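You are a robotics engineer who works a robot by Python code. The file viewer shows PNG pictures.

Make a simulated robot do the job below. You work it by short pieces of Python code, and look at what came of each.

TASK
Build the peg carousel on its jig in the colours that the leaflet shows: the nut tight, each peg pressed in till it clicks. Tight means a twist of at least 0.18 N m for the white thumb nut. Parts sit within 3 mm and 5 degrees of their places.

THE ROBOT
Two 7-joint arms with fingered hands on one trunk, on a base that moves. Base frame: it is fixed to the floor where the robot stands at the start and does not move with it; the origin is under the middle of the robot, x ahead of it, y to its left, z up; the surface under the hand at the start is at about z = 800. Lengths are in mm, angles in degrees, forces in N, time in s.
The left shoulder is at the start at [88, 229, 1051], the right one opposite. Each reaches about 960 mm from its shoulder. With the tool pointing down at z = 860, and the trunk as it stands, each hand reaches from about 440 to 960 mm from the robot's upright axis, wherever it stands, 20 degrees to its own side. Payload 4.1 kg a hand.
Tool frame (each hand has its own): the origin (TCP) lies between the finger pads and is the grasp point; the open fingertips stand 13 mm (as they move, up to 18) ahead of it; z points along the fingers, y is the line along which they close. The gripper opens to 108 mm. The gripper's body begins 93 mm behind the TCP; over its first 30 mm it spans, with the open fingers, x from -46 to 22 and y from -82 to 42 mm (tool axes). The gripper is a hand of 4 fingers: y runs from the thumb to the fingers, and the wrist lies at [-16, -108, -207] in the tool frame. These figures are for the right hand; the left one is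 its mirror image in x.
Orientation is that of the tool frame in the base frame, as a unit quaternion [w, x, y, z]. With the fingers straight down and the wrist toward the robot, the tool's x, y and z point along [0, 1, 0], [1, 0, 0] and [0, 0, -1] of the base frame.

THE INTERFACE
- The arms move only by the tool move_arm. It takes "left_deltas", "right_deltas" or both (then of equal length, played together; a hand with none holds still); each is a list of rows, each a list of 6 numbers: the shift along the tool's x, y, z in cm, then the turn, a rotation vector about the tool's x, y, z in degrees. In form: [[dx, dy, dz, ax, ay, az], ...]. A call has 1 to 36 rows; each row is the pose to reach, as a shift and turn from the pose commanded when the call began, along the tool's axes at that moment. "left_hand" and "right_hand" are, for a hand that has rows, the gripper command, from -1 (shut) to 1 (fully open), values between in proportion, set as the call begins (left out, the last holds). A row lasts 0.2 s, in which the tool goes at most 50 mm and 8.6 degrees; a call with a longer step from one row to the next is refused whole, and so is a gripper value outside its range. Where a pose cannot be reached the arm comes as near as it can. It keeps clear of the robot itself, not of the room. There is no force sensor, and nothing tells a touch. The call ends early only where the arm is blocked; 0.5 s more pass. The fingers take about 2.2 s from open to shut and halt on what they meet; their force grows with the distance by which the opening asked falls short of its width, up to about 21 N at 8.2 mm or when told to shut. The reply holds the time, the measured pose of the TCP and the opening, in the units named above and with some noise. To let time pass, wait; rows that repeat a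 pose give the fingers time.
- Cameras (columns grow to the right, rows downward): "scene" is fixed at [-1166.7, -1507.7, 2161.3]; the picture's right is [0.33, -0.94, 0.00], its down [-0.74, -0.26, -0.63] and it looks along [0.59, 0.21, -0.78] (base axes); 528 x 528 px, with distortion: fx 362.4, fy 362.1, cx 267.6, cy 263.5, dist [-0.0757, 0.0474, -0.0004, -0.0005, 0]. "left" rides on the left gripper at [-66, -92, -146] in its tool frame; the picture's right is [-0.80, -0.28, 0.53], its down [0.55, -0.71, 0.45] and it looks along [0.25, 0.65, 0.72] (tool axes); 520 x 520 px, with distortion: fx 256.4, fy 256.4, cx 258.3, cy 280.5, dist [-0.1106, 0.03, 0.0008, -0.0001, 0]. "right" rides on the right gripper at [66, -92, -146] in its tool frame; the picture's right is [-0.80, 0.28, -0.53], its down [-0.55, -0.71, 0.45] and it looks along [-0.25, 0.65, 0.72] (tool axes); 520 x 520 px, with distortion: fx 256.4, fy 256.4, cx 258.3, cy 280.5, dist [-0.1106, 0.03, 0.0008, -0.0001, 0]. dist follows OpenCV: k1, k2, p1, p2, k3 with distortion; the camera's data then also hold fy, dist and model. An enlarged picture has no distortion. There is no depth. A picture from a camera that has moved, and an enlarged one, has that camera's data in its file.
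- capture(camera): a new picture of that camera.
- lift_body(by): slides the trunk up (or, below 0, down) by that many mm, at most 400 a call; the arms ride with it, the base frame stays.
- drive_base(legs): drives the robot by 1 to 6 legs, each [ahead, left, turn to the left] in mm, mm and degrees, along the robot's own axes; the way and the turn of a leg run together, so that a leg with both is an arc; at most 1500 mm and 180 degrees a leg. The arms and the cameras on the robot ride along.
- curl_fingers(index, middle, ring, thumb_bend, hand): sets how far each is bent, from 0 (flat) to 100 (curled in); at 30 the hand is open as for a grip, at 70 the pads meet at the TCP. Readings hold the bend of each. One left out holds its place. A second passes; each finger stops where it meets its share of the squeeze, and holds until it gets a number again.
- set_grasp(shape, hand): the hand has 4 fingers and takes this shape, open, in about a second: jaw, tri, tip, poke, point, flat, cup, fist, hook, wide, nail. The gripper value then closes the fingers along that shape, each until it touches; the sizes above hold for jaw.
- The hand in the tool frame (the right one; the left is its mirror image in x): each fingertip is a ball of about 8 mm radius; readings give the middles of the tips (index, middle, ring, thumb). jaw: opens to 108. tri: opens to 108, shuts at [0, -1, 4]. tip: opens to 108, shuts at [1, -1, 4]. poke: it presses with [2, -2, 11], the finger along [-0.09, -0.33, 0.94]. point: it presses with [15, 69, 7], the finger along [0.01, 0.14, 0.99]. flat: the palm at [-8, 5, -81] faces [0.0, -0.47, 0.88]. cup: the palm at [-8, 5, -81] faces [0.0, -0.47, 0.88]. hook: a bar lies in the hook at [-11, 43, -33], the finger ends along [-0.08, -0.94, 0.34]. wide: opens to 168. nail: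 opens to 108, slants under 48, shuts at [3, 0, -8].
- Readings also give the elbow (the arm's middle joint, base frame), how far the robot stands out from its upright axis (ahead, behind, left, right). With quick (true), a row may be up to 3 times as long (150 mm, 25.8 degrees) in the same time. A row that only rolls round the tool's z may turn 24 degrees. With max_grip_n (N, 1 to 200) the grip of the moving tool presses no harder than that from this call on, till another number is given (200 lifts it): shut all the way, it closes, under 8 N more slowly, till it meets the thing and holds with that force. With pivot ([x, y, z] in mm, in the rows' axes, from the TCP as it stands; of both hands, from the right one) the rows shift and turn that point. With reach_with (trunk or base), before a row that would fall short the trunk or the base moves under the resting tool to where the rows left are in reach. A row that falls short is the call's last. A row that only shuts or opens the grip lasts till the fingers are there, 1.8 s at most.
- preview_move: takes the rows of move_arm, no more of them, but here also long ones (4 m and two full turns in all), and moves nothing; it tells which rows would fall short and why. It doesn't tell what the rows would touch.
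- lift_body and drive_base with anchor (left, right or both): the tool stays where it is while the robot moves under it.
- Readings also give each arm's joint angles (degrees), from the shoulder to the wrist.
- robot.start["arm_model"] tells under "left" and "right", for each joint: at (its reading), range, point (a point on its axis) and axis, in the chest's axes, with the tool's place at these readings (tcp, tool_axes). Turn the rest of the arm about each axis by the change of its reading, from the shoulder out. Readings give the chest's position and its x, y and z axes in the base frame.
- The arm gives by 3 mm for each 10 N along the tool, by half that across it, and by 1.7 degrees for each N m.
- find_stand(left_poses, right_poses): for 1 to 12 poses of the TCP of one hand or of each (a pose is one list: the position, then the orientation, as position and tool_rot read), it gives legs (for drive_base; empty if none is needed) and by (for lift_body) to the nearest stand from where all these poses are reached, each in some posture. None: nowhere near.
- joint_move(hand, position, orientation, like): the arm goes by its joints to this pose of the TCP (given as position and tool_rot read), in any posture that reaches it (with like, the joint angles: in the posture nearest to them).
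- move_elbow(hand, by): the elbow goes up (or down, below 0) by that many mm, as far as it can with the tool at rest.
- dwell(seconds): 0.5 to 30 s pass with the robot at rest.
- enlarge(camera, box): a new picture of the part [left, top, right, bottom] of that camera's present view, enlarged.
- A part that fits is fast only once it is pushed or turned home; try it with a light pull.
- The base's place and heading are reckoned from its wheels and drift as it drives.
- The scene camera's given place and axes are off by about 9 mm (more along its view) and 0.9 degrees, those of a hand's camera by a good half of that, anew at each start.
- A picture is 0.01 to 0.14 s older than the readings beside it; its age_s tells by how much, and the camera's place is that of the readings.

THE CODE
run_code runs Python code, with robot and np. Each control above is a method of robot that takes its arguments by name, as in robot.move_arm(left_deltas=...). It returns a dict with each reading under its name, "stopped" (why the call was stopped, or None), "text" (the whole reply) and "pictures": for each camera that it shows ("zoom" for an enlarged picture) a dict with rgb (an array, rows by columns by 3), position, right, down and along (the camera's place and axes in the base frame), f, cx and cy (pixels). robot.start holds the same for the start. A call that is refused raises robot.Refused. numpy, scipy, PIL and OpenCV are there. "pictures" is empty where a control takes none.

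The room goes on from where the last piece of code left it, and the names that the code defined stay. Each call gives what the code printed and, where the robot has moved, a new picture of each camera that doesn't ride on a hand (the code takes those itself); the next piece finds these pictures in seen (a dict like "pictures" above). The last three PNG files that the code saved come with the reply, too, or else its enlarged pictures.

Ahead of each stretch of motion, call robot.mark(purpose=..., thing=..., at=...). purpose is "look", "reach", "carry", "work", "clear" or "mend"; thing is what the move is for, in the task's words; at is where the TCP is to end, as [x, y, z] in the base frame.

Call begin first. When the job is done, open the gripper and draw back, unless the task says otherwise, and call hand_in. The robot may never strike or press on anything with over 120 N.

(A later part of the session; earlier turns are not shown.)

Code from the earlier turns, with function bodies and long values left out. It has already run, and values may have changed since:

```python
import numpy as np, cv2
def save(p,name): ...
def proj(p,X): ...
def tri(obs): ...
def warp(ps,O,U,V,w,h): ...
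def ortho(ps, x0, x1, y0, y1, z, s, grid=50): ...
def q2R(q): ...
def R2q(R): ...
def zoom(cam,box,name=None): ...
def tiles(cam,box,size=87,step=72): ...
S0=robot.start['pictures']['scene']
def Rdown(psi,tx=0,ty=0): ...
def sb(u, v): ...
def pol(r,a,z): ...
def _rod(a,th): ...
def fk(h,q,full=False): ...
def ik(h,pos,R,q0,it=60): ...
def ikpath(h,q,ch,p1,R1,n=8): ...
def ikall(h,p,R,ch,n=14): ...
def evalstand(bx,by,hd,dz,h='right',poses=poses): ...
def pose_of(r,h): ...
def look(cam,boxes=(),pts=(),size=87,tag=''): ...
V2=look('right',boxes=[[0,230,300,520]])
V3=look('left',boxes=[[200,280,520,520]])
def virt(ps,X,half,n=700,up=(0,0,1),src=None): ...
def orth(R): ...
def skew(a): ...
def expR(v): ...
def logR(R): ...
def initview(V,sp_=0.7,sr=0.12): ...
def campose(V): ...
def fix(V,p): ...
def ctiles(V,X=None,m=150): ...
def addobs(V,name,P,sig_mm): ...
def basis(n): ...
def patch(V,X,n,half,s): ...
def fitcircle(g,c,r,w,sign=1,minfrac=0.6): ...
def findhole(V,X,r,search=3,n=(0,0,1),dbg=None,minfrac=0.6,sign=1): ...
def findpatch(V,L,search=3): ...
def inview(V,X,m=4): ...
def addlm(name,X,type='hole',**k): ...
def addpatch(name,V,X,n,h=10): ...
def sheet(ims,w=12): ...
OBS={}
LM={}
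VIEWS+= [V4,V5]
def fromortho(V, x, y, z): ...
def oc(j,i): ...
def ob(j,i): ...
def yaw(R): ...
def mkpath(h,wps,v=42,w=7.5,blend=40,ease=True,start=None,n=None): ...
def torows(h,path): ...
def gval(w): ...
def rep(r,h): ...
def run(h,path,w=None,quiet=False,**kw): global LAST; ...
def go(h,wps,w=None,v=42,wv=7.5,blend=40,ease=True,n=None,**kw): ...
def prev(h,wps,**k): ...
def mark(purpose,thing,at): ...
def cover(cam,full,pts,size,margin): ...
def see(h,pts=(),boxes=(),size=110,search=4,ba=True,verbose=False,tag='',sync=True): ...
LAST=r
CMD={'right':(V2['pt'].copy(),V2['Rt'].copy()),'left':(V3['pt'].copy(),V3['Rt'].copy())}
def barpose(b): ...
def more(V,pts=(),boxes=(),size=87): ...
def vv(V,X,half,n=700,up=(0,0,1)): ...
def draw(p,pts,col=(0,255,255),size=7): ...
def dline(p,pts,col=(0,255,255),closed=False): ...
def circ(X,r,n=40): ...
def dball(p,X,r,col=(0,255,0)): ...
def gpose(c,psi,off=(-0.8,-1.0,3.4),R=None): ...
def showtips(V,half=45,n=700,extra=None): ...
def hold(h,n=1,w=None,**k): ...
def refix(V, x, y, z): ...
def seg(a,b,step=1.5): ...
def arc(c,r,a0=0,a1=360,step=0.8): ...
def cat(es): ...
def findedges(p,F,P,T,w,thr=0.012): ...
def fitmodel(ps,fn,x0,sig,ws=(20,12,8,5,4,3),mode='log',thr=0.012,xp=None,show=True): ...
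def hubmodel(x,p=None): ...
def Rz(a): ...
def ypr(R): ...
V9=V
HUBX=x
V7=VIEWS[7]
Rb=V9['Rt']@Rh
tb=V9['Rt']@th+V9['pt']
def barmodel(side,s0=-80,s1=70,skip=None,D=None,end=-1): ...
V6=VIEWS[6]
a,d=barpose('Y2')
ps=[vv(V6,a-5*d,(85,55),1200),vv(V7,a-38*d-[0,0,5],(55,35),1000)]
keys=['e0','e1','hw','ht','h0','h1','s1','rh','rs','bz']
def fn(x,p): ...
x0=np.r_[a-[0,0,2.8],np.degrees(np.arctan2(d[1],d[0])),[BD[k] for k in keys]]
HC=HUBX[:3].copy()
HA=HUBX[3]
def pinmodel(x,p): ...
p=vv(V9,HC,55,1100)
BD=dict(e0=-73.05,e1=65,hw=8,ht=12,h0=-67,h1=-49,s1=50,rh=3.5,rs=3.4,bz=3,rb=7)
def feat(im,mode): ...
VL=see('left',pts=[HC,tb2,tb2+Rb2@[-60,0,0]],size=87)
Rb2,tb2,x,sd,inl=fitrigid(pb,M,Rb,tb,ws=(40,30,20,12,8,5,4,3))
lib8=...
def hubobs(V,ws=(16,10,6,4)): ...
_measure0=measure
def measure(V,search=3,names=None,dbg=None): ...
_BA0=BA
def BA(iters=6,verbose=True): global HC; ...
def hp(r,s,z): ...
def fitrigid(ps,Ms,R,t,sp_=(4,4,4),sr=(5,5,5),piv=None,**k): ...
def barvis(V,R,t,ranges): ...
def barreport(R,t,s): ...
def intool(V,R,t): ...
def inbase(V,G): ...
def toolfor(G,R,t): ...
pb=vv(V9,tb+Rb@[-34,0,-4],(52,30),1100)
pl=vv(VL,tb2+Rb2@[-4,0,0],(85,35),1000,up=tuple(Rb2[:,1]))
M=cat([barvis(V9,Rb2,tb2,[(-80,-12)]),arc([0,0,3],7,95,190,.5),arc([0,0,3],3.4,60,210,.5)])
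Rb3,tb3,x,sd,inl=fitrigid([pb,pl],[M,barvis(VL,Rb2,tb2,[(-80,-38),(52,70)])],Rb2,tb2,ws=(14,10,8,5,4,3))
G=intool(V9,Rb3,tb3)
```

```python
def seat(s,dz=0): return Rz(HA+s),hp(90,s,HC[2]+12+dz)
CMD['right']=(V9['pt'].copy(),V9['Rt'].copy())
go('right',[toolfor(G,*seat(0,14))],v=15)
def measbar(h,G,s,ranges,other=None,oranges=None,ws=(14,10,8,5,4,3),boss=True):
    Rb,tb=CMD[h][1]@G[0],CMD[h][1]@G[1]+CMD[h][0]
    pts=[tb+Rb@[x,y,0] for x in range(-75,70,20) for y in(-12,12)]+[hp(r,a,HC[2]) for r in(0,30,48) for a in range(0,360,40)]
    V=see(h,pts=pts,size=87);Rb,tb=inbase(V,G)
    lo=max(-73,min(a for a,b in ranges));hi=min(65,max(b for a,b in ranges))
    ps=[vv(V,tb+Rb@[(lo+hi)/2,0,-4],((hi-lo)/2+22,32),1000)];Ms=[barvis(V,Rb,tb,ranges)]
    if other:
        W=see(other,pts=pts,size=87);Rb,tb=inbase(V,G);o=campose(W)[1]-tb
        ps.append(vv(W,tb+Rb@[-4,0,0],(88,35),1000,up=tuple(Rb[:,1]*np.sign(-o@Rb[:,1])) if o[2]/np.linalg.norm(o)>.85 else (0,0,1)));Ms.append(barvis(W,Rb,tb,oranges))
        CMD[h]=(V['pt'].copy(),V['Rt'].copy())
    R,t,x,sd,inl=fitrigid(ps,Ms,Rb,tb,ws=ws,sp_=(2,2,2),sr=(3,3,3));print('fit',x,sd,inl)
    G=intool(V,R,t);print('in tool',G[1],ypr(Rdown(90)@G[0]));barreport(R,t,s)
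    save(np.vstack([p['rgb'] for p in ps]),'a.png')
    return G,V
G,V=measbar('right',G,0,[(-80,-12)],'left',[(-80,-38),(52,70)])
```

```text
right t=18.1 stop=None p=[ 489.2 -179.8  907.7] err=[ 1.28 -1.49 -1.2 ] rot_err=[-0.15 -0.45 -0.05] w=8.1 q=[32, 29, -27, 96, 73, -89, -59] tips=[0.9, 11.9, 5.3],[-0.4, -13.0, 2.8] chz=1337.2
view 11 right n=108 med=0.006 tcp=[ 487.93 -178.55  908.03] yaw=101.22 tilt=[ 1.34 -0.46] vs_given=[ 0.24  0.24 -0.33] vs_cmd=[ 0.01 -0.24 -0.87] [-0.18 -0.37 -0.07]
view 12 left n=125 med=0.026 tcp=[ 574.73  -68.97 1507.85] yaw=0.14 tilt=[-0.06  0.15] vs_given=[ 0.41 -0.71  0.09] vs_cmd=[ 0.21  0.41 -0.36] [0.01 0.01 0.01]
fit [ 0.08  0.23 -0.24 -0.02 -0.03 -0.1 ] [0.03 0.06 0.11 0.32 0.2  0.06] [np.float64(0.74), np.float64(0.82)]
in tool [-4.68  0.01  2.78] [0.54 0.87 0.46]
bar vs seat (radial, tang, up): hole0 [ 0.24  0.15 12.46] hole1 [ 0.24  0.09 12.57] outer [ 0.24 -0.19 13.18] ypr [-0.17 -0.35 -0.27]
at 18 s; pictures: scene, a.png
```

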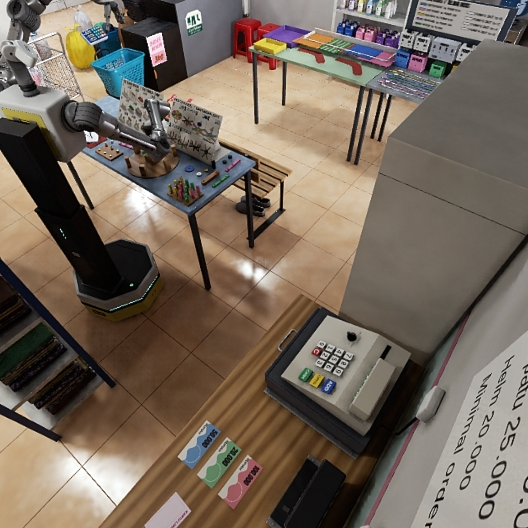

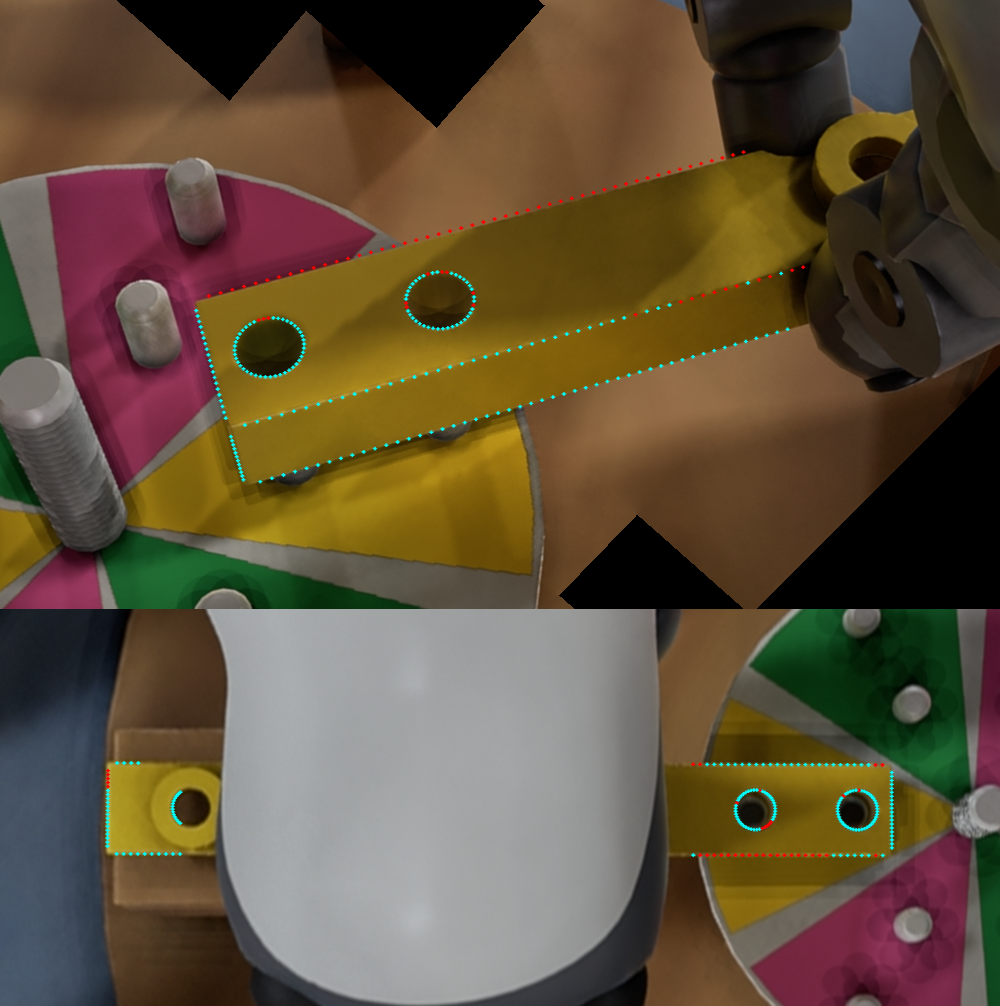

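```python
go('right',[toolfor(G,*seat(0,-0.7))],n=4,ease=False)
G2_,V=measbar('right',G,0,[(-80,-12)],'left',[(-80,-38),(52,70)])
```

```text
right t=19.4 stop=None p=[ 489.  -178.9  895.4] err=[ 1.21 -0.28  0.91] rot_err=[-0.34  0.07 -0.38] w=8.1 q=[32, 29, -27, 94, 73, -88, -60] tips=[0.9, 11.9, 5.3],[-0.4, -13.0, 2.8] chz=1337.2
view 13 right n=107 med=0.026 tcp=[ 488.36 -178.88  895.55] yaw=101.22 tilt=[ 0.76 -0.56] vs_given=[-0.62  0.05 -0.6 ] vs_cmd=[ 0.57 -0.26  1.06] [-0.29  0.18 -0.17]
view 14 left n=126 med=0.026 tcp=[ 575.14  -69.37 1507.67] yaw=0.13 tilt=[-0.07  0.16] vs_given=[-0.3   0.58  0.58] vs_cmd=[ 0.41 -0.4  -0.18] [ 0.02  0.02 -0.01]
fit [-0.08  0.14 -0.13  0.05 -0.02 -0.06] [0.03 0.07 0.12 0.3  0.2  0.07] [np.float64(0.75), np.float64(0.79)]
in tool [-4.59  0.09  2.89] [0.48 0.85 0.51]
bar vs seat (radial, tang, up): hole0 [ 0.24 -0.13  0.3 ] hole1 [ 0.24 -0.2   0.24] outer [ 0.24 -0.61 -0.13] ypr [-0.23  0.21 -0.2 ]
at 19 s; pictures: scene, a.png
```

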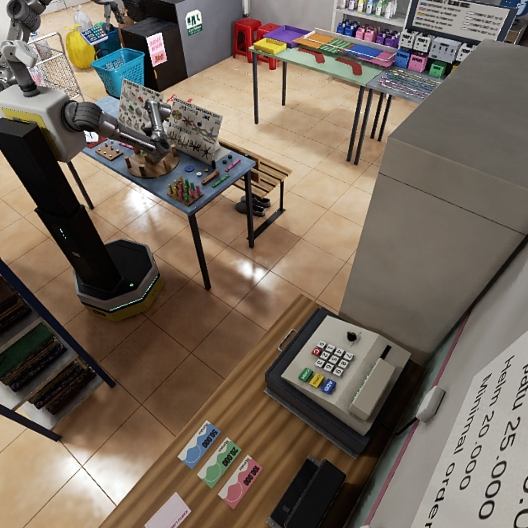

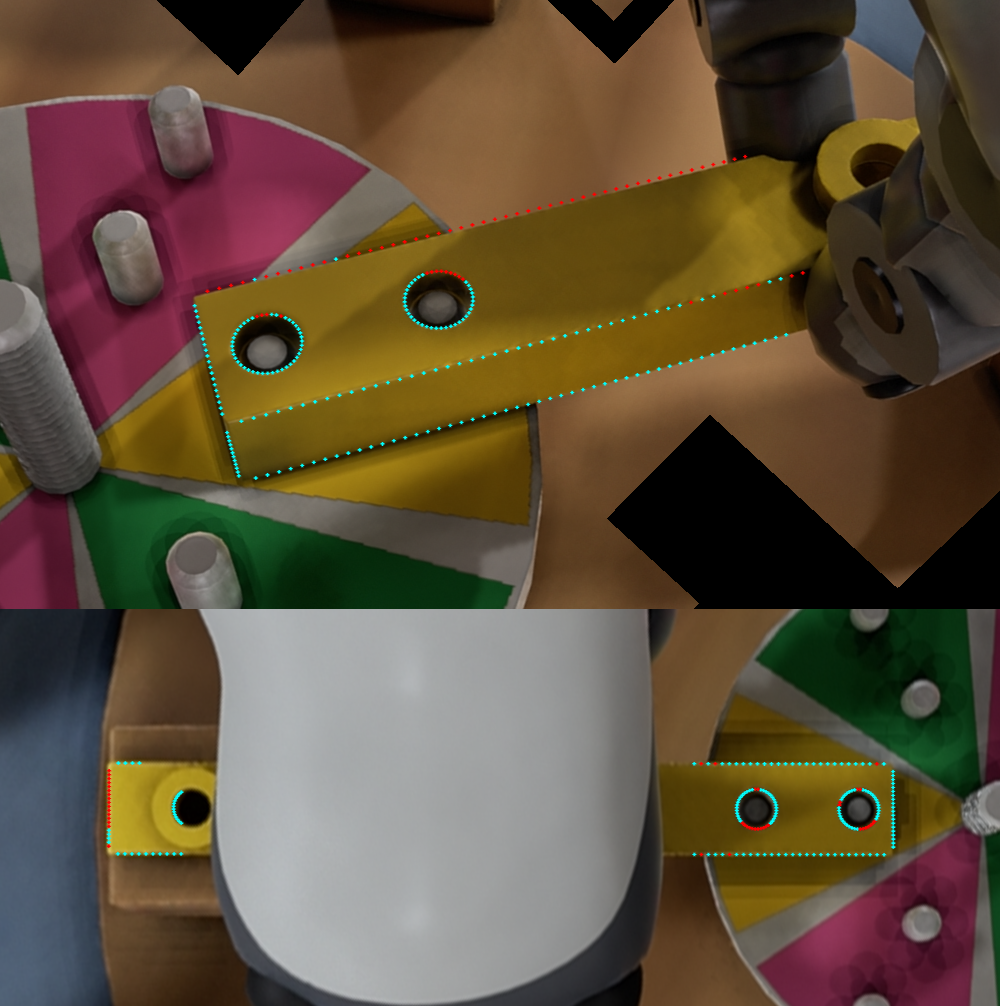

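```python
mark("clear","yellow arm",CMD['right'][0]+[0,0,40])
hold('right',1,w=28)
u,v=proj(S0,V['pt']+[0,0,70]);zs=zoom('scene',[u-44,v-44,u+44,v+44])
p=virt([zs],V['pt']+[0,0,70],(170,170),900)
for t in LAST['right_fingertips']:draw(p,[V['pt']+V['Rt']@np.array(t)])
save(p,'a.png')
for k in range(4):
    n=f'Y2s_{k}';addlm(n,hp([23,41,90,140][k],0,HC[2]+12+3*(k>1)),r=3.45,t0=len(VIEWS),sig=[2,2,1]) if k>1 else None
# gap geometry from the left top views
W=VIEWS[14];more(W,pts=[[620,y,800] for y in range(-200,-60,25)]+[[700,y,850] for y in range(-220,-60,25)]+[[780,y,950] for y in range(-220,-80,25)])
save(ortho(ctiles(W),560,800,-260,-40,799.5,4,grid=20),'b.png');print([LM[f'Y1_{k}']['X'] for k in range(4)],campose(W)[1])
```

```text
right t=20.9 stop=None p=[ 488.9 -178.8  895.1] err=[ 0.55  0.09 -0.46] rot_err=[ 0.63  0.08 -0.09] w=31.0 q=[32, 29, -27, 94, 74, -88, -60] tips=[-0.1, 21.5, 4.2],[-0.8, -23.4, 3.3] chz=1337.2
[array([ 731.57, -171.63,  810.89]), array([ 714.37, -165.96,  811.05]), array([ 667.7 , -150.64,  814.07]), array([ 620.09, -134.99,  814.06])] [ 484.11 -138.61 1657.24]
at 21 s; pictures: scene, a.png, b.png
```

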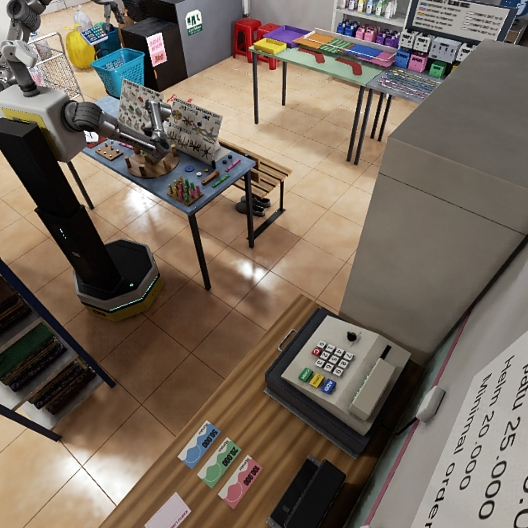

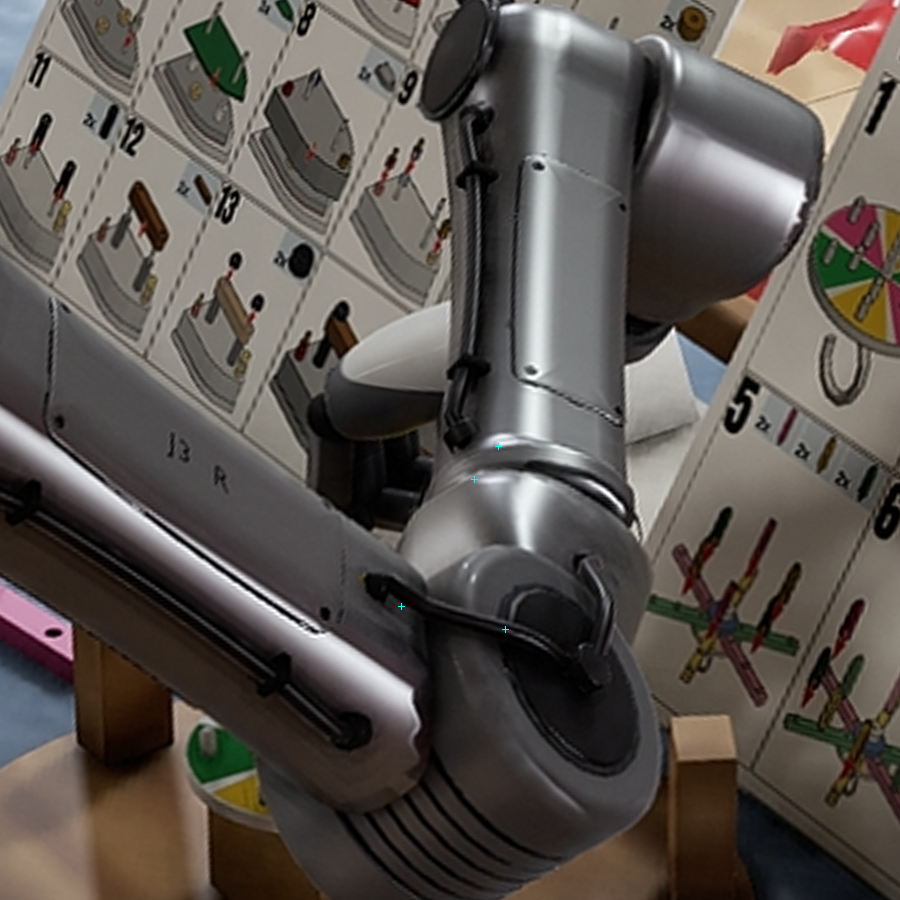

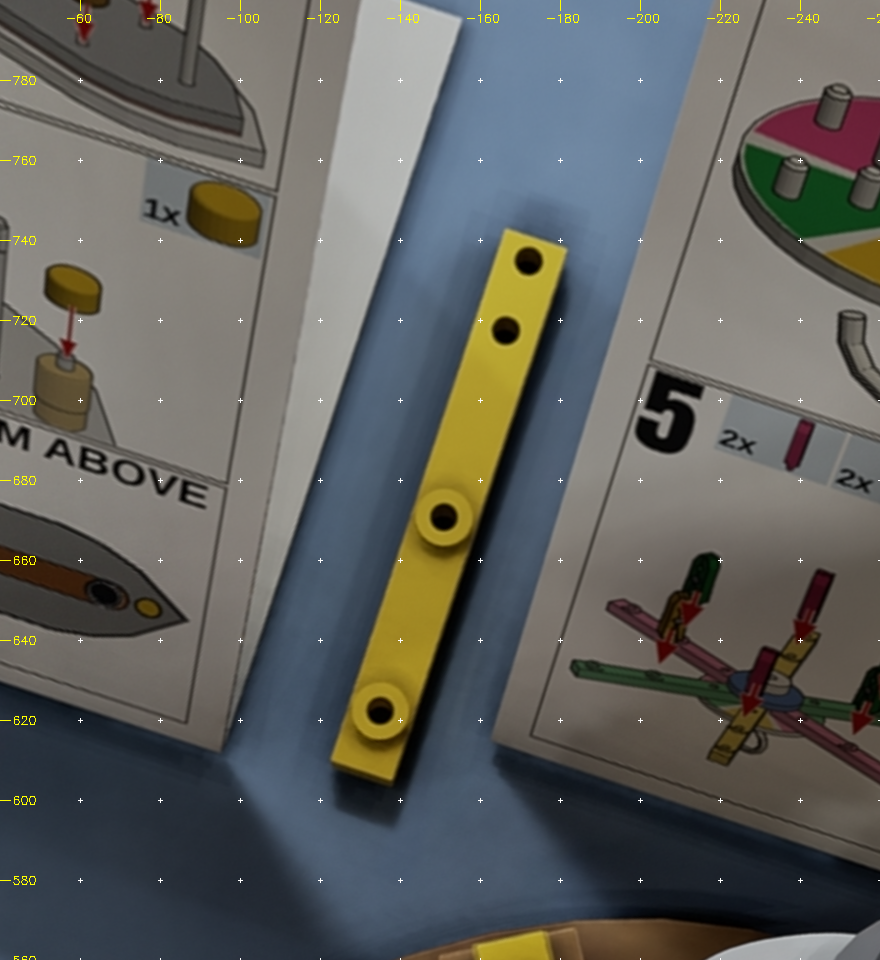

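```python
def barframe(b):
    h0,h1,s0,s1=[LM[f'{b}_{k}']['X'] for k in range(4)]
    d=(s1+s0-h0-h1)[:2];A=np.degrees(np.arctan2(d[1],d[0]));R=Rz(A)
    t=np.mean([h0+R@[67,0,0],h1+R@[49,0,0],s0-[0,0,3],s1-R@[50,0,3]],0);return R,t
def bargrasp(b,s,psi_sign,ty=0,dy=0,up=0):
    R,t=barframe(b);A=ypr(R)[0];Rt=Rdown(A+90*psi_sign,0,ty)
    c=t+R@[s,0,-12+10.0+up];return c-Rt@np.array([-0.3,-0.6-dy,3.7]),Rt
R,t=barframe('Y1');print(t,ypr(R))
P=bargrasp('Y1',55.5,-1,ty=-5,dy=-1.0);print(P[0],yaw(P[1]),P[1][:,2])
p0,Rq=CMD['right']
mark("reach","second yellow arm",P[0])
wps=[(p0+[0,0,55],Rq),(np.r_[P[0][:2],950],P[1]),(P[0]+[0,0,62],P[1])]
go('right',wps,w=24,v=35,blend=35)
print(LAST['right_elbow'])
V=see('right',pts=[t+R@[s,y,0] for s in(0,30,60,90) for y in(-50,0,50)],boxes=[[200,240,330,400]],verbose=True)
W=see('left',pts=[P[0]+[x,y,60] for x in(-60,0,60) for y in(-80,-20,40)],size=87)
save(V['full'],'a.png');save(vv(W,P[0]+[0,0,60],110,800,up=(1,0,0)),'b.png')
u,v=proj(S0,P[0]+[0,0,60]);zs=zoom('scene',[u-44,v-44,u+44,v+44]);save(virt([zs],P[0]+[0,0,80],(170,170),800),'c.png')
```

```text
[ 667.76 -150.65  811.02] [161.81   0.     0.  ]
[ 614.32 -133.52  812.68] 71.81213452424221 [ 0.08 -0.03 -1.  ]
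right t=23.4 stop=None p=[ 614.8 -133.   874.3] err=[ 0.48  0.52 -0.38] rot_err=[ 0.21 -0.02  0.23] w=23.7 q=[39, 19, -28, 74, 56, -69, -44] tips=[0.1, 20.0, 4.2],[-1.3, -19.9, 3.0] chz=1337.8
[250.8, -345.1, 1076.3]
BA n 311 median mm 0.025 bad []
  right dp [-1.64 -2.99  3.79] +- [0.5  0.51 1.6 ] dr [ 0.04 -0.15  0.37] +- [0.06 0.06 0.09]
  left dp [-2.67  0.43 -3.44] +- [0.98 1.08 1.66] dr [ 0.91 -0.02 -0.52] +- [0.09 0.08 0.1 ]
view 15 right n=13 med=0.022 tcp=[ 614.65 -132.07  874.62] yaw=72.17 tilt=[ 4.65 -1.08] vs_given=[ 0.02 -0.12 -0.26] vs_cmd=[ 0.33  1.45 -0.05] [0.45 0.11 0.36]
view 16 left n=122 med=0.029 tcp=[ 575.2   -68.98 1507.89] yaw=0.15 tilt=[-0.07  0.14] vs_given=[-0.25  0.52  0.42] vs_cmd=[0.06 0.39 0.22] [-0.03 -0.01  0.02]
at 23 s; pictures: scene, a.png, b.png, c.png
```

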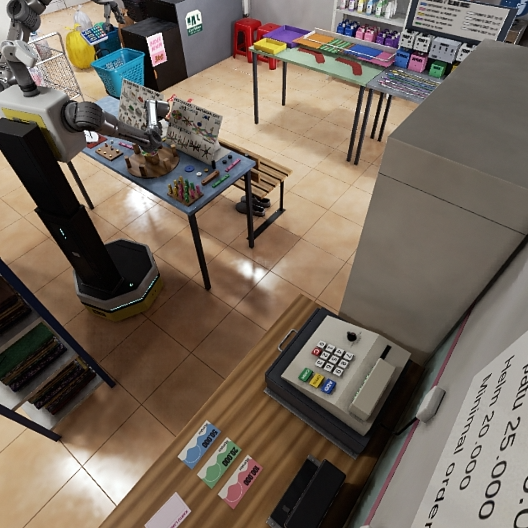

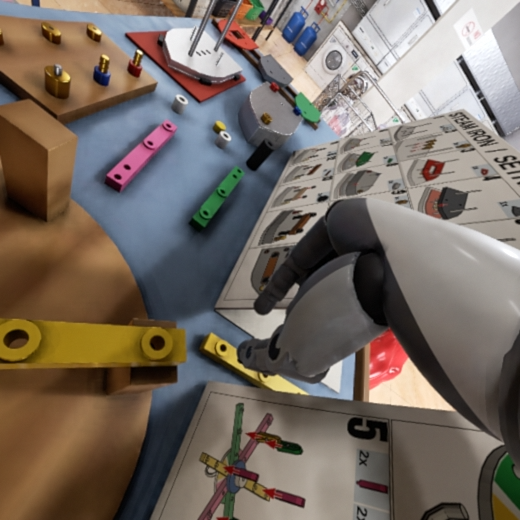

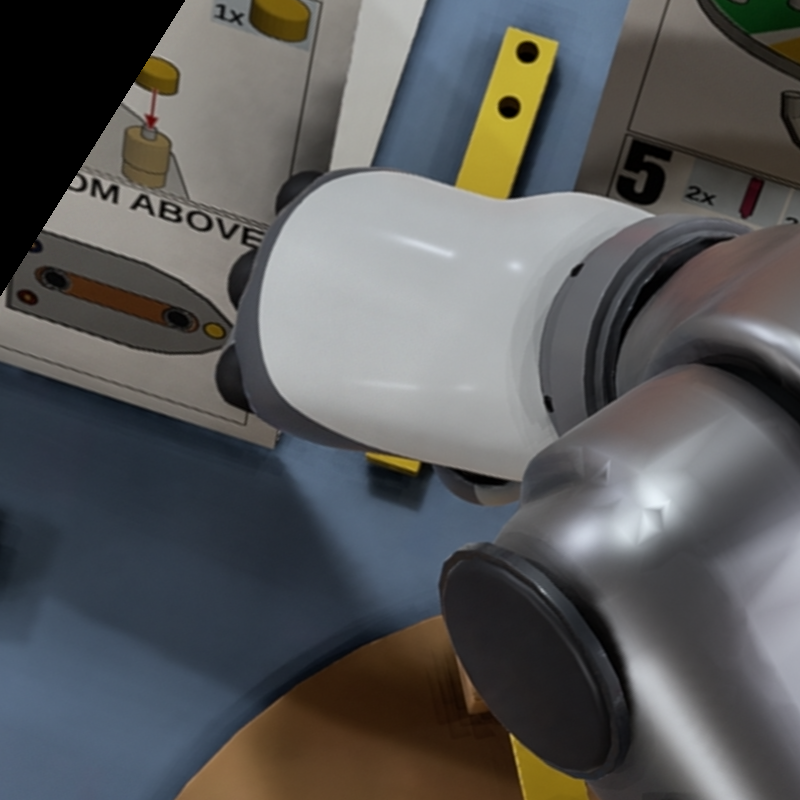

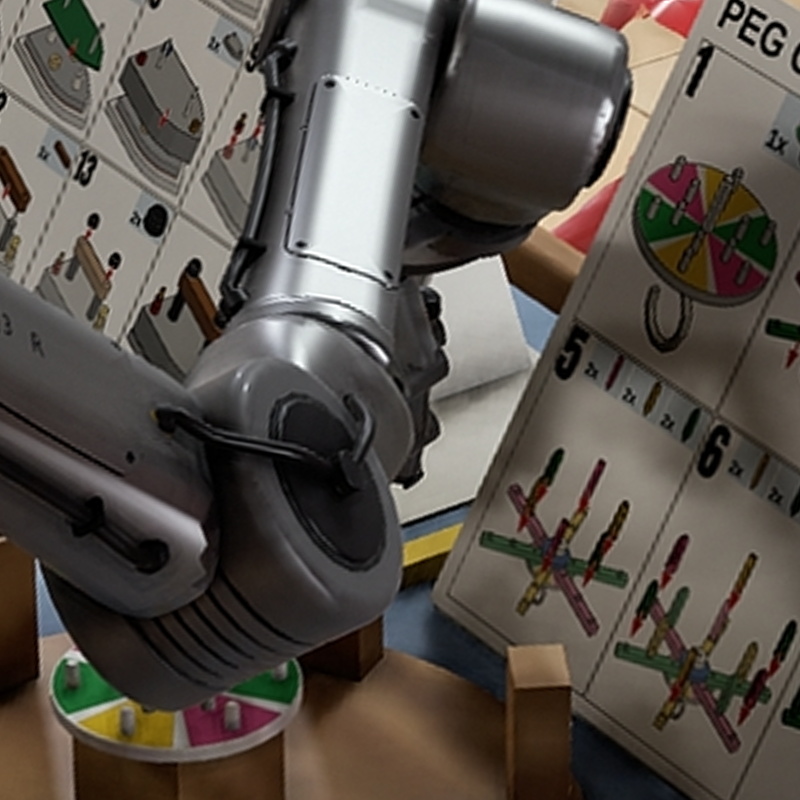

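```python
P=bargrasp('Y1',55.5,-1,ty=-5,dy=-1.0)
uu=np.array([np.cos(np.radians(-18.2)),np.sin(np.radians(-18.2)),0]);vv_=np.array([-uu[1],uu[0],0])
ZT=barframe('Y1')[1][2]-12;print(ZT)
def toNow(X): return (np.array(X)-P[0])@P[1]@V['Rt'].T+V['pt']
hs=np.arange(0,200,10.)
eL=np.array([612,-95.5,ZT])+np.outer(hs,uu*.577+[0,0,1]);eR=np.array([614.5,-163,ZT])+np.outer(hs,uu*.577+[0,0,1])
a0=np.radians(HA);er=np.array([np.cos(a0),np.sin(a0),0]);et=np.array([-er[1],er[0],0])
barend=[HC+er*r+et*t+[0,0,z] for r,t,z in [(130,8,12),(155,8,12),(155,-8,12),(130,-8,12)]];post=[HC+er*r+et*t for r,t in [(128,18),(152,18),(152,-18),(128,-18)]]
more(V,boxes=[[170,180,420,430]],size=130)
p1=vv(V,V['pt']+[0,0,30],(90,90),800);p2=vv(W,P[0]+[0,0,60],110,800,up=(1,0,0))
for p in(p1,p2):
    dline(p,toNow(eL),(255,0,0));draw(p,toNow(eL),(255,0,0));dline(p,toNow(eR),(0,255,0));draw(p,toNow(eR),(0,255,0));dline(p,toNow(barend),(255,255,0),True);dline(p,toNow(post),(0,255,255),True)
save(np.hstack([p1['rgb'],p2['rgb']]),'a.png')
print(((eL-P[0])@P[1])[:10]);print(((eR-P[0])@P[1])[:10]);print((np.array(barend+post)-P[0])@P[1])
```

```text
799.2164670503836
[[ 15.01  35.45  12.4 ]
 [  8.39  35.45   2.94]
 [  1.77  35.45  -6.52]
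 [ -4.85  35.44 -15.98]
 [-11.47  35.44 -25.44]
 [-18.09  35.44 -34.9 ]
 [-24.71  35.44 -44.36]
 [-31.33  35.44 -53.81]
 [-37.95  35.43 -63.27]
 [-44.57  35.43 -72.73]]
[[ -8.34 -27.9   14.44]
 [-14.96 -27.9    4.98]
 [-21.58 -27.9   -4.48]
 [-28.2  -27.91 -13.94]
 [-34.82 -27.91 -23.39]
 [-41.44 -27.91 -32.85]
 [-48.06 -27.91 -42.31]
 [-54.68 -27.92 -51.77]
 [-61.3  -27.92 -61.23]
 [-67.92 -27.92 -70.69]]
[[ 64.01 -52.93 -85.91]
 [ 42.47 -40.39 -84.02]
 [ 34.47 -54.23 -83.32]
 [ 56.01 -66.77 -85.21]
 [ 71.78 -45.28 -74.54]
 [ 51.1  -33.24 -72.73]
 [ 33.1  -64.38 -71.16]
 [ 53.79 -76.42 -72.96]]
at 23 s; pictures: a.png
```

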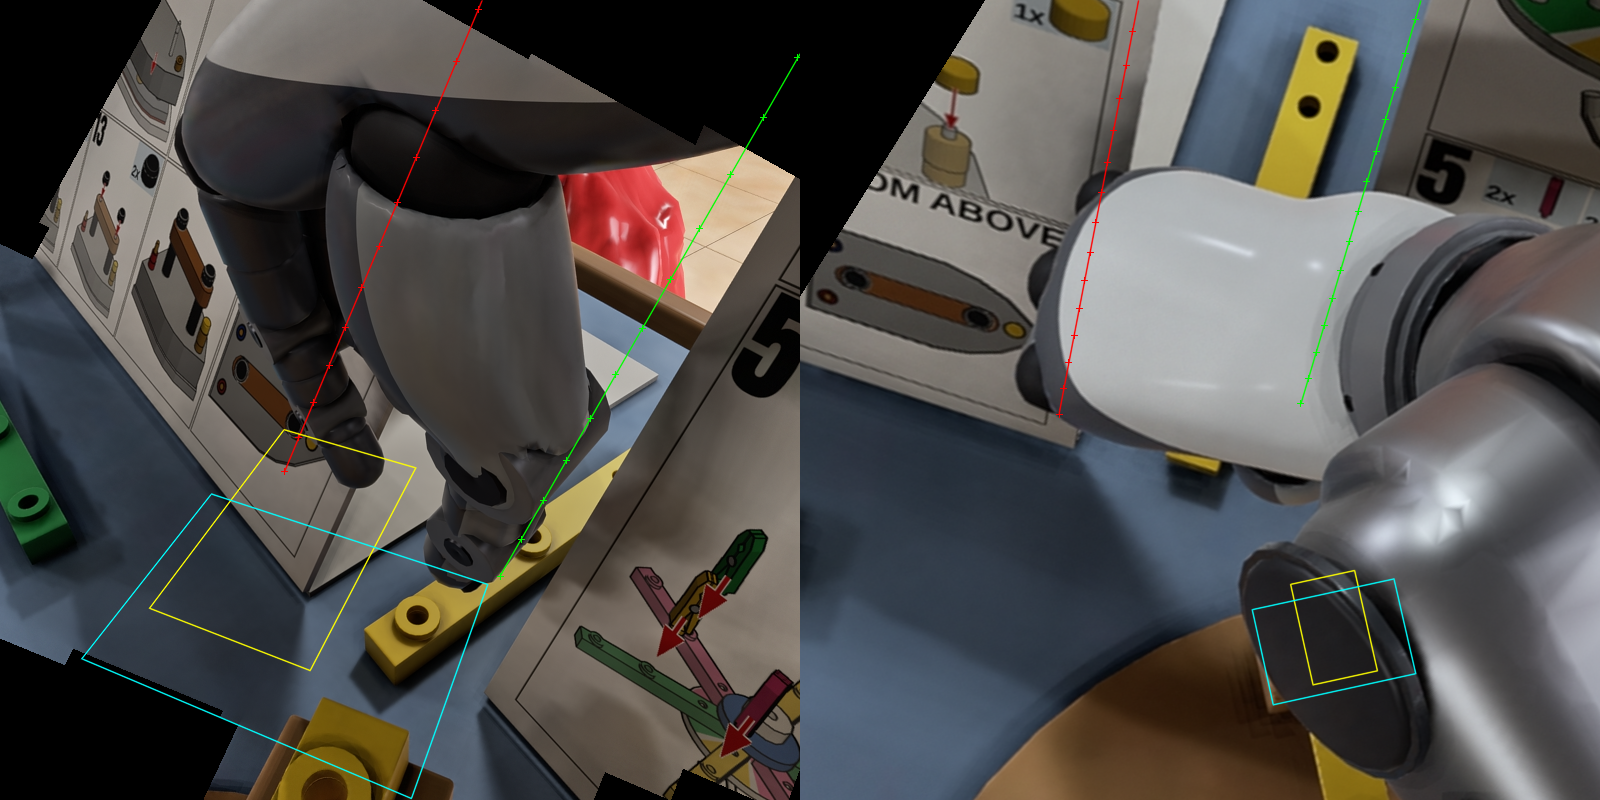

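```python
P=bargrasp('Y1',55.5,-1,ty=-7,dy=-0.5,up=0.3)
CMD['right']=(V['pt'].copy(),V['Rt'].copy())
go('right',[P],v=16)
V=see('right',boxes=[[150,230,340,420]],sync=False)
W=see('left',size=87)
def shifts(W,names):
    for n in names:
        L=LM[n]
        if L['type']=='hole': f=findhole(W,L['X'],L['r']);print(n,None if f is None else f[0]-L['X'])
shifts(W,['Y1_0','Y1_1']);shifts(V,['Y1_3','Y2s_3'])
save(np.hstack([showtips(V,60,700)['rgb'],vv(W,P[0]+[0,0,40],110,700,up=(1,0,0))['rgb']]),'a.png')
```

```text
right t=25.0 stop=None p=[ 614.2 -133.2  814.7] err=[ 0.05 -0.21  1.55] rot_err=[-0.03  0.03 -0.16] w=24.1 q=[38, 16, -30, 67, 54, -61, -50] tips=[0.1, 20.0, 4.2],[-1.3, -19.9, 3.0] chz=1337.3
view 17 right n=9 med=0.008 tcp=[ 613.64 -133.13  814.15] yaw=71.81 tilt=[ 6.58 -2.07] vs_given=[-0.28  0.99  0.36] vs_cmd=[-0.51 -0.14  0.99] [ 0.11  0.06 -0.01]
view 18 left n=123 med=0.037 tcp=[ 574.68  -69.04 1508.08] yaw=0.12 tilt=[-0.05  0.13] vs_given=[-0.53  0.51  0.38] vs_cmd=[-0.51 -0.06  0.2 ] [-0.01 -0.02 -0.03]
Y1_0 [-0.04  0.02  0.  ]
Y1_1 [-0.09 -0.01  0.  ]
Y1_3 None
Y2s_3 [-0.01  0.    0.  ]
at 25 s; pictures: scene, a.png
```

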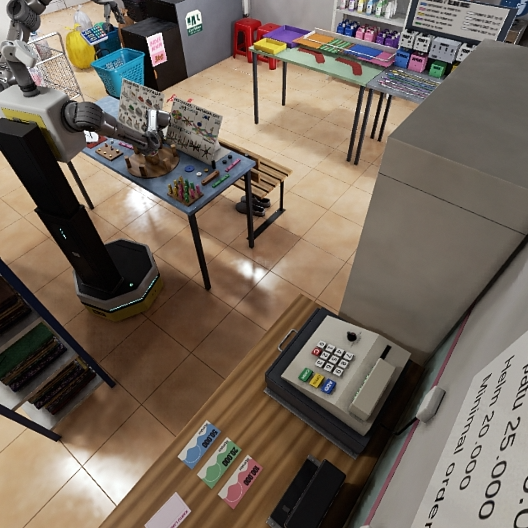

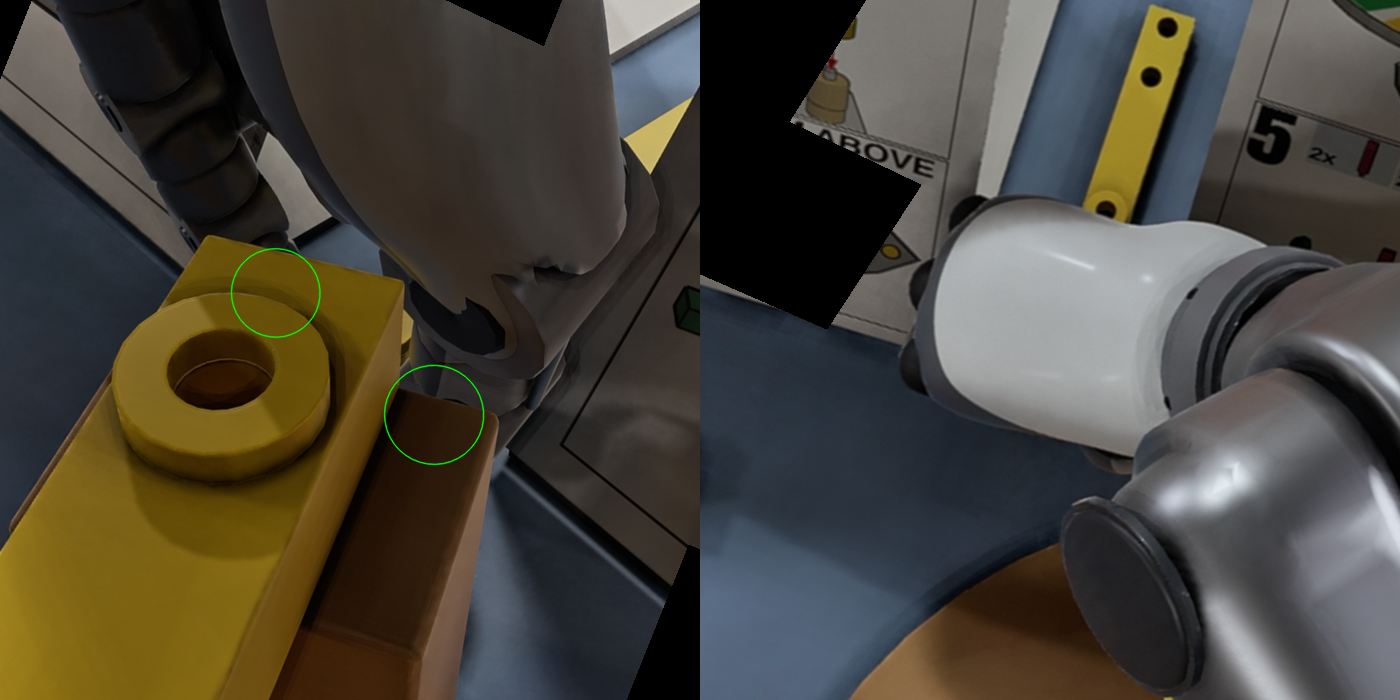

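```python
Rb,tb=barframe('Y1')
for k in range(4):LM[f'Y1_{k}']['t1']=W['id']
run('right',[(CMD['right'][0]-[0,0,.6],CMD['right'][1])]*3,w=0)
G=intool(dict(Rt=V['Rt'],pt=V['pt']-[0,0,.6]),Rb,tb)
mark("carry","second yellow arm",hp(145.5,180,895))
go('right',[(CMD['right'][0]+[0,0,25],CMD['right'][1])],v=10)
V=see('right',boxes=[[200,270,360,420]])
Rb,tb=inbase(V,G)
W=see('left',size=87,pts=[tb+Rb@[x,0,0] for x in(-70,-30,0,30)])
p1=vv(V,tb,80,700);p2=vv(W,tb,90,700,up=(1,0,0))
u,v=proj(S0,tb);zs=zoom('scene',[u-44,v-44,u+44,v+44]);p3=virt([zs],tb,120,700)
for p in(p1,p2):draw(p,[tb+Rb@np.array(q) for q in [(-67,0,0),(-49,0,0),(0,0,3),(50,0,3),(-73,8,0),(-73,-8,0),(-73,8,-12),(65,8,0),(65,8,-12)]])
save(np.hstack([p1['rgb'],p2['rgb'],p3['rgb']]),'a.png')
```

```text
right t=26.9 stop=None p=[ 615.2 -133.7  813.4] err=[ 1.05 -0.71  0.85] rot_err=[ 0.07 -0.1  -0.16] w=9.4 q=[38, 16, -30, 67, 54, -61, -50] tips=[0.6, 12.8, 4.2],[0.0, -13.3, 2.9] chz=1337.3
right t=28.4 stop=None p=[ 614.1 -133.8  837.7] err=[-0.05 -0.81  0.15] rot_err=[-0.03  0.03 -0.16] w=9.0 q=[38, 17, -29, 71, 54, -64, -47] tips=[0.6, 12.8, 4.2],[0.1, -11.9, 3.5] chz=1336.1
view 19 right n=10 med=0.007 tcp=[ 614.3  -133.48  837.86] yaw=71.79 tilt=[ 6.49 -2.11] vs_given=[ 0.14 -0.19 -0.5 ] vs_cmd=[ 0.15 -0.49  0.31] [ 0.07  0.14 -0.03]
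view 20 left n=118 med=0.046 tcp=[ 576.37  -69.25 1507.6 ] yaw=0.10 tilt=[-0.15  0.15] vs_given=[-1.18 -0.23 -0.09] vs_cmd=[ 1.69 -0.22 -0.48] [ 0.02  0.1  -0.02]
at 28 s; pictures: scene
```

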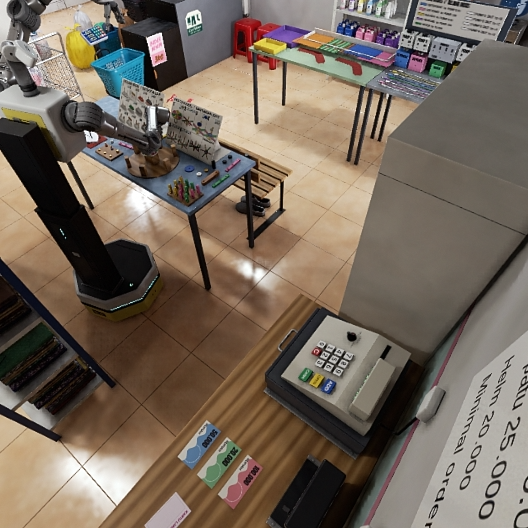

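View /workdir/runs/start0/a.png

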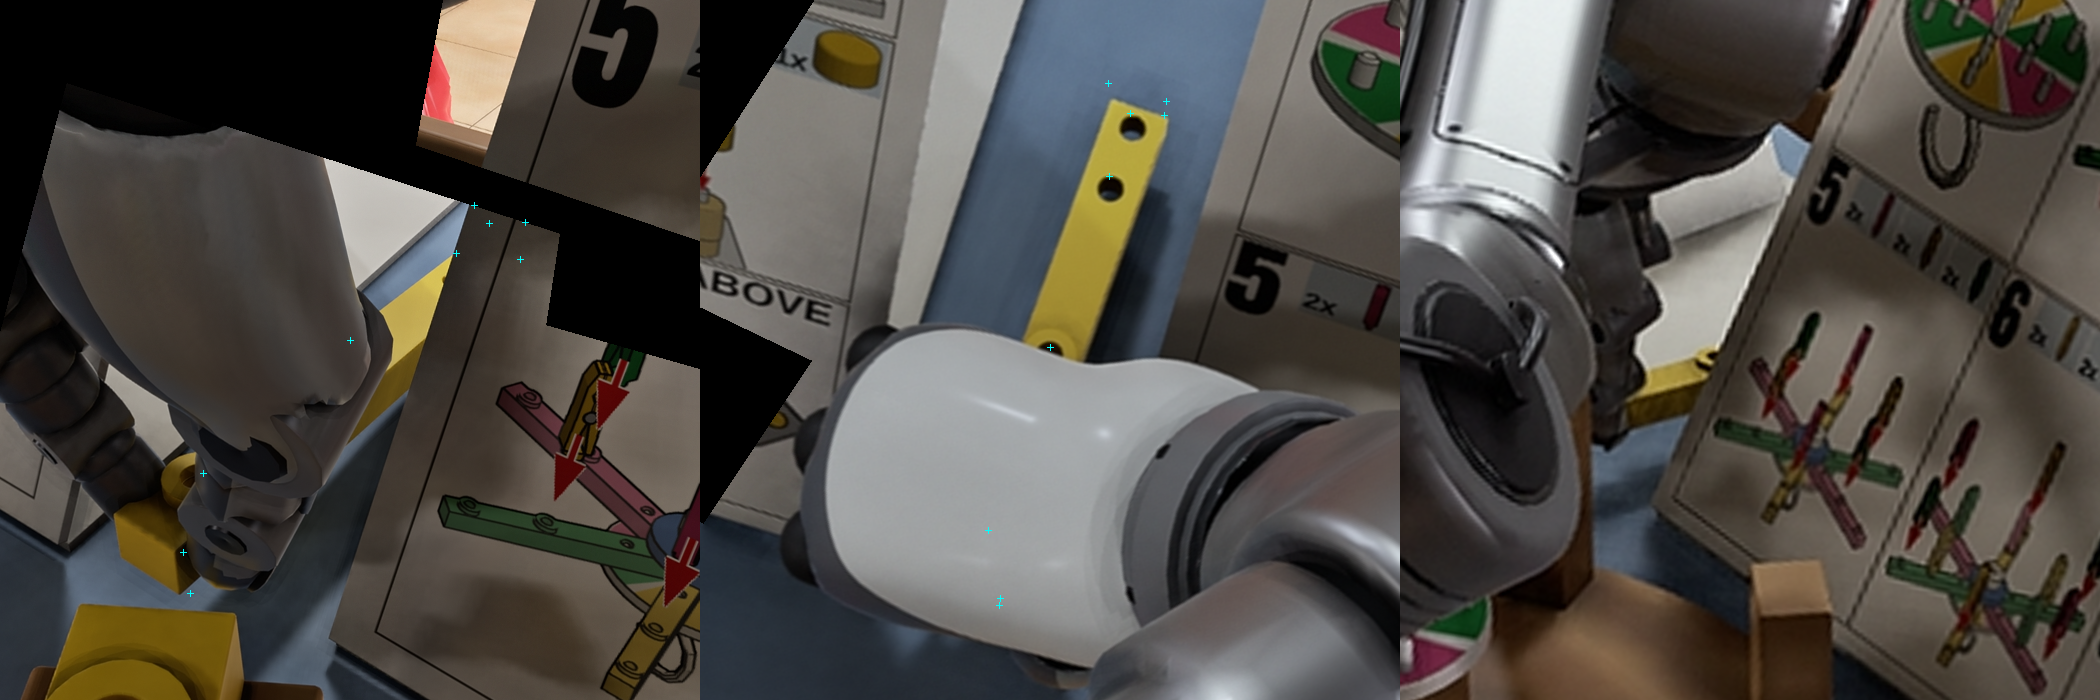

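```python
def endface(side):
    return cat([seg([65,-7,0],[65,7,0],.6),seg([65,-7,-12],[65,7,-12],.6),seg([65,-8,-1],[65,-8,-11],.6),seg([65,8,-1],[65,8,-11],.6)])
p1=vv(V,tb+Rb@[25,0,-5],(60,50),900);p2=vv(W,tb+Rb@[-35,0,0],(55,25),900,up=tuple(Rb[:,1]))
R0_=Rb@expR(np.radians([0,-4.5,0]));t0_=tb+Rb@[55,0,-2]-R0_@[55,0,-2]
M1=cat([endface(1),seg([-30,8,0],[-12,8,0]),seg([-25,8,-12],[5,8,-12]),arc([50,0,3],7,-90,-10,.6)])
R,t,x,sd,inl=fitrigid([p1,p2],[M1,barvis(W,Rb,tb,[(-80,-10)])],R0_,t0_,ws=(20,14,10,8,5,4,3),piv=[55,0,-2],sp_=(2,2,2));print(x,sd,inl)
print(ypr(R),t+R@[-73,0,-12],t+R@[65,0,-12]);Gy=intool(V,R,t);print(Gy[1]+Gy[0]@[55.5,0,0])
save(np.vstack([p1['rgb'],p2['rgb']]),'a.png')
```

```text
[ 0.93 -0.87 -0.16  0.13  0.36 -0.95] [0.11 0.14 0.19 0.71 0.1  0.08] [np.float64(0.75), np.float64(0.68)]
[160.78  -4.21   0.27] [ 735.16 -175.03  814.42] [ 605.2  -129.73  824.54]
[-0.3   0.6   2.09]
at 28 s; pictures: a.png
```

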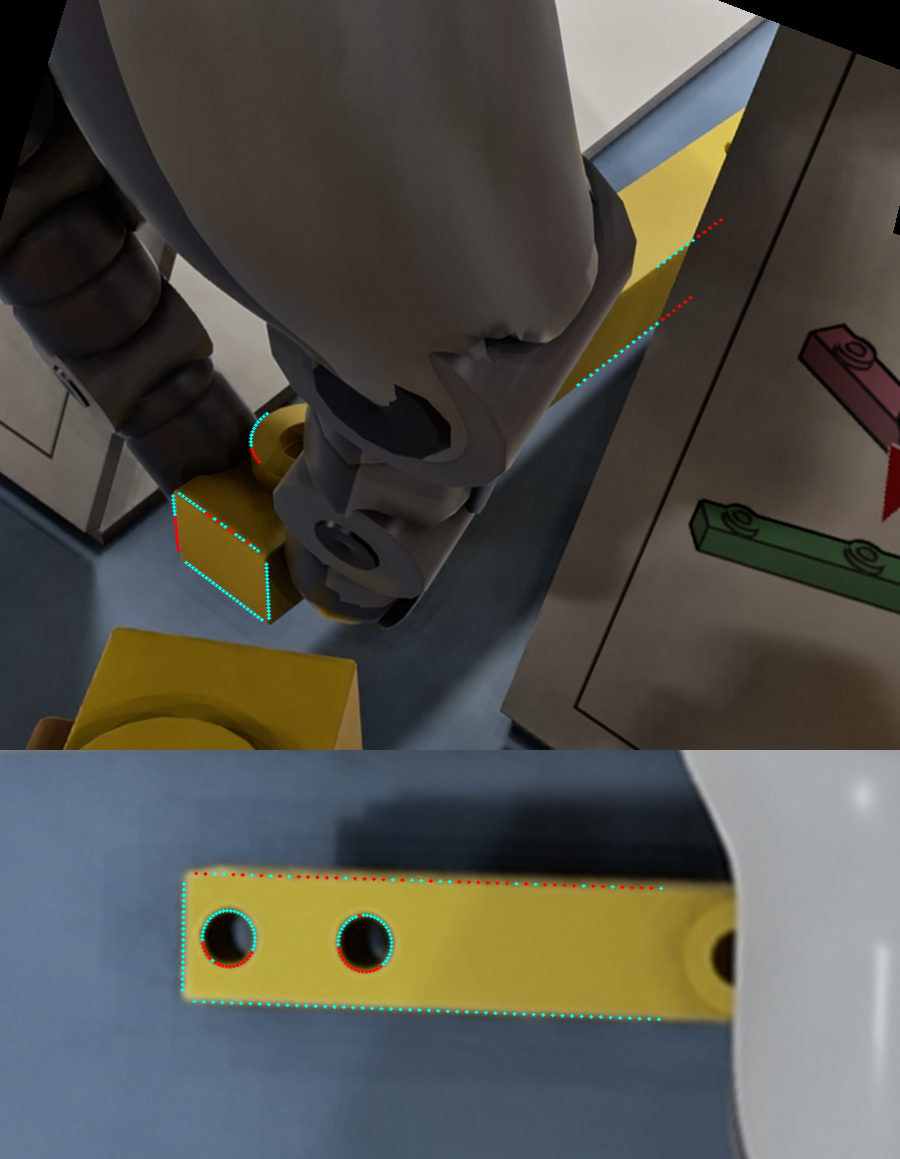

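```python
G=Gy;p0,Rq=CMD['right']
T=toolfor(G,*seat(180,45));print(T[0],yaw(T[1]))
Rl=toolfor(G,Rz(161),np.zeros(3))[1]
wps=[(np.r_[p0[:2],975],Rl),(np.r_[p0[:2]-110*uu[:2],980],Rl),(np.r_[T[0][:2],975],T[1]),T]
prev('right',wps,v=30)
go('right',wps,v=30,blend=50)
print(LAST['right_elbow'])
V=see('right',boxes=[[200,270,420,420]],pts=[hp(r,a,HC[2]) for r in(0,30,48) for a in range(0,360,40)])
Rb,tb=inbase(V,G)
W=see('left',size=87,pts=[tb+Rb@[x,0,0] for x in(-70,-30,0,30)])
p1=vv(V,tb,90,900);p2=vv(W,tb,90,900,up=(1,0,0))
for p in(p1,p2):draw(p,[tb+Rb@np.array(q) for q in [(-67,0,0),(-49,0,0),(0,0,3),(50,0,3),(-73,8,0),(-73,-8,0),(-73,8,-12),(65,8,0),(65,8,-12)]])
save(np.hstack([p1['rgb'],p2['rgb']]),'a.png')
```

```text
[ 261.49 -227.35  940.15] 102.94561664655929
21 rows: every row is in reach
right fingertips at the last pose, as now bent (base frame): [[258.0, -213.0, 934.0], [258.0, -230.0, 1002.0], [274.0, -227.0, 1013.0], [264.0, -238.0, 935.0]]
right t=33.2 stop=None p=[ 260.1 -226.5  937.6] err=[-1.39  0.85 -2.55] rot_err=[-0.19  0.03 -0.25] w=9.1 q=[-5, 21, -6, 142, 62, -107, -62] tips=[1.2, 12.8, 5.5],[0.1, -11.9, 3.5] chz=1339.7
[-34.5, -404.3, 977.0]
view 21 right n=107 med=0.019 tcp=[ 259.56 -226.48  938.17] yaw=102.82 tilt=[10.52  2.5 ] vs_given=[-0.53  0.34  0.71] vs_cmd=[-1.93  0.87 -1.99] [-0.15  0.14 -0.12]
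view 22 left n=127 med=0.029 tcp=[ 575.33  -70.14 1507.7 ] yaw=0.09 tilt=[-0.05  0.19] vs_given=[ 0.26 -0.87 -0.45] vs_cmd=[-1.04 -0.88  0.09] [ 0.04 -0.1  -0.01]
at 33 s; pictures: scene, a.png
```

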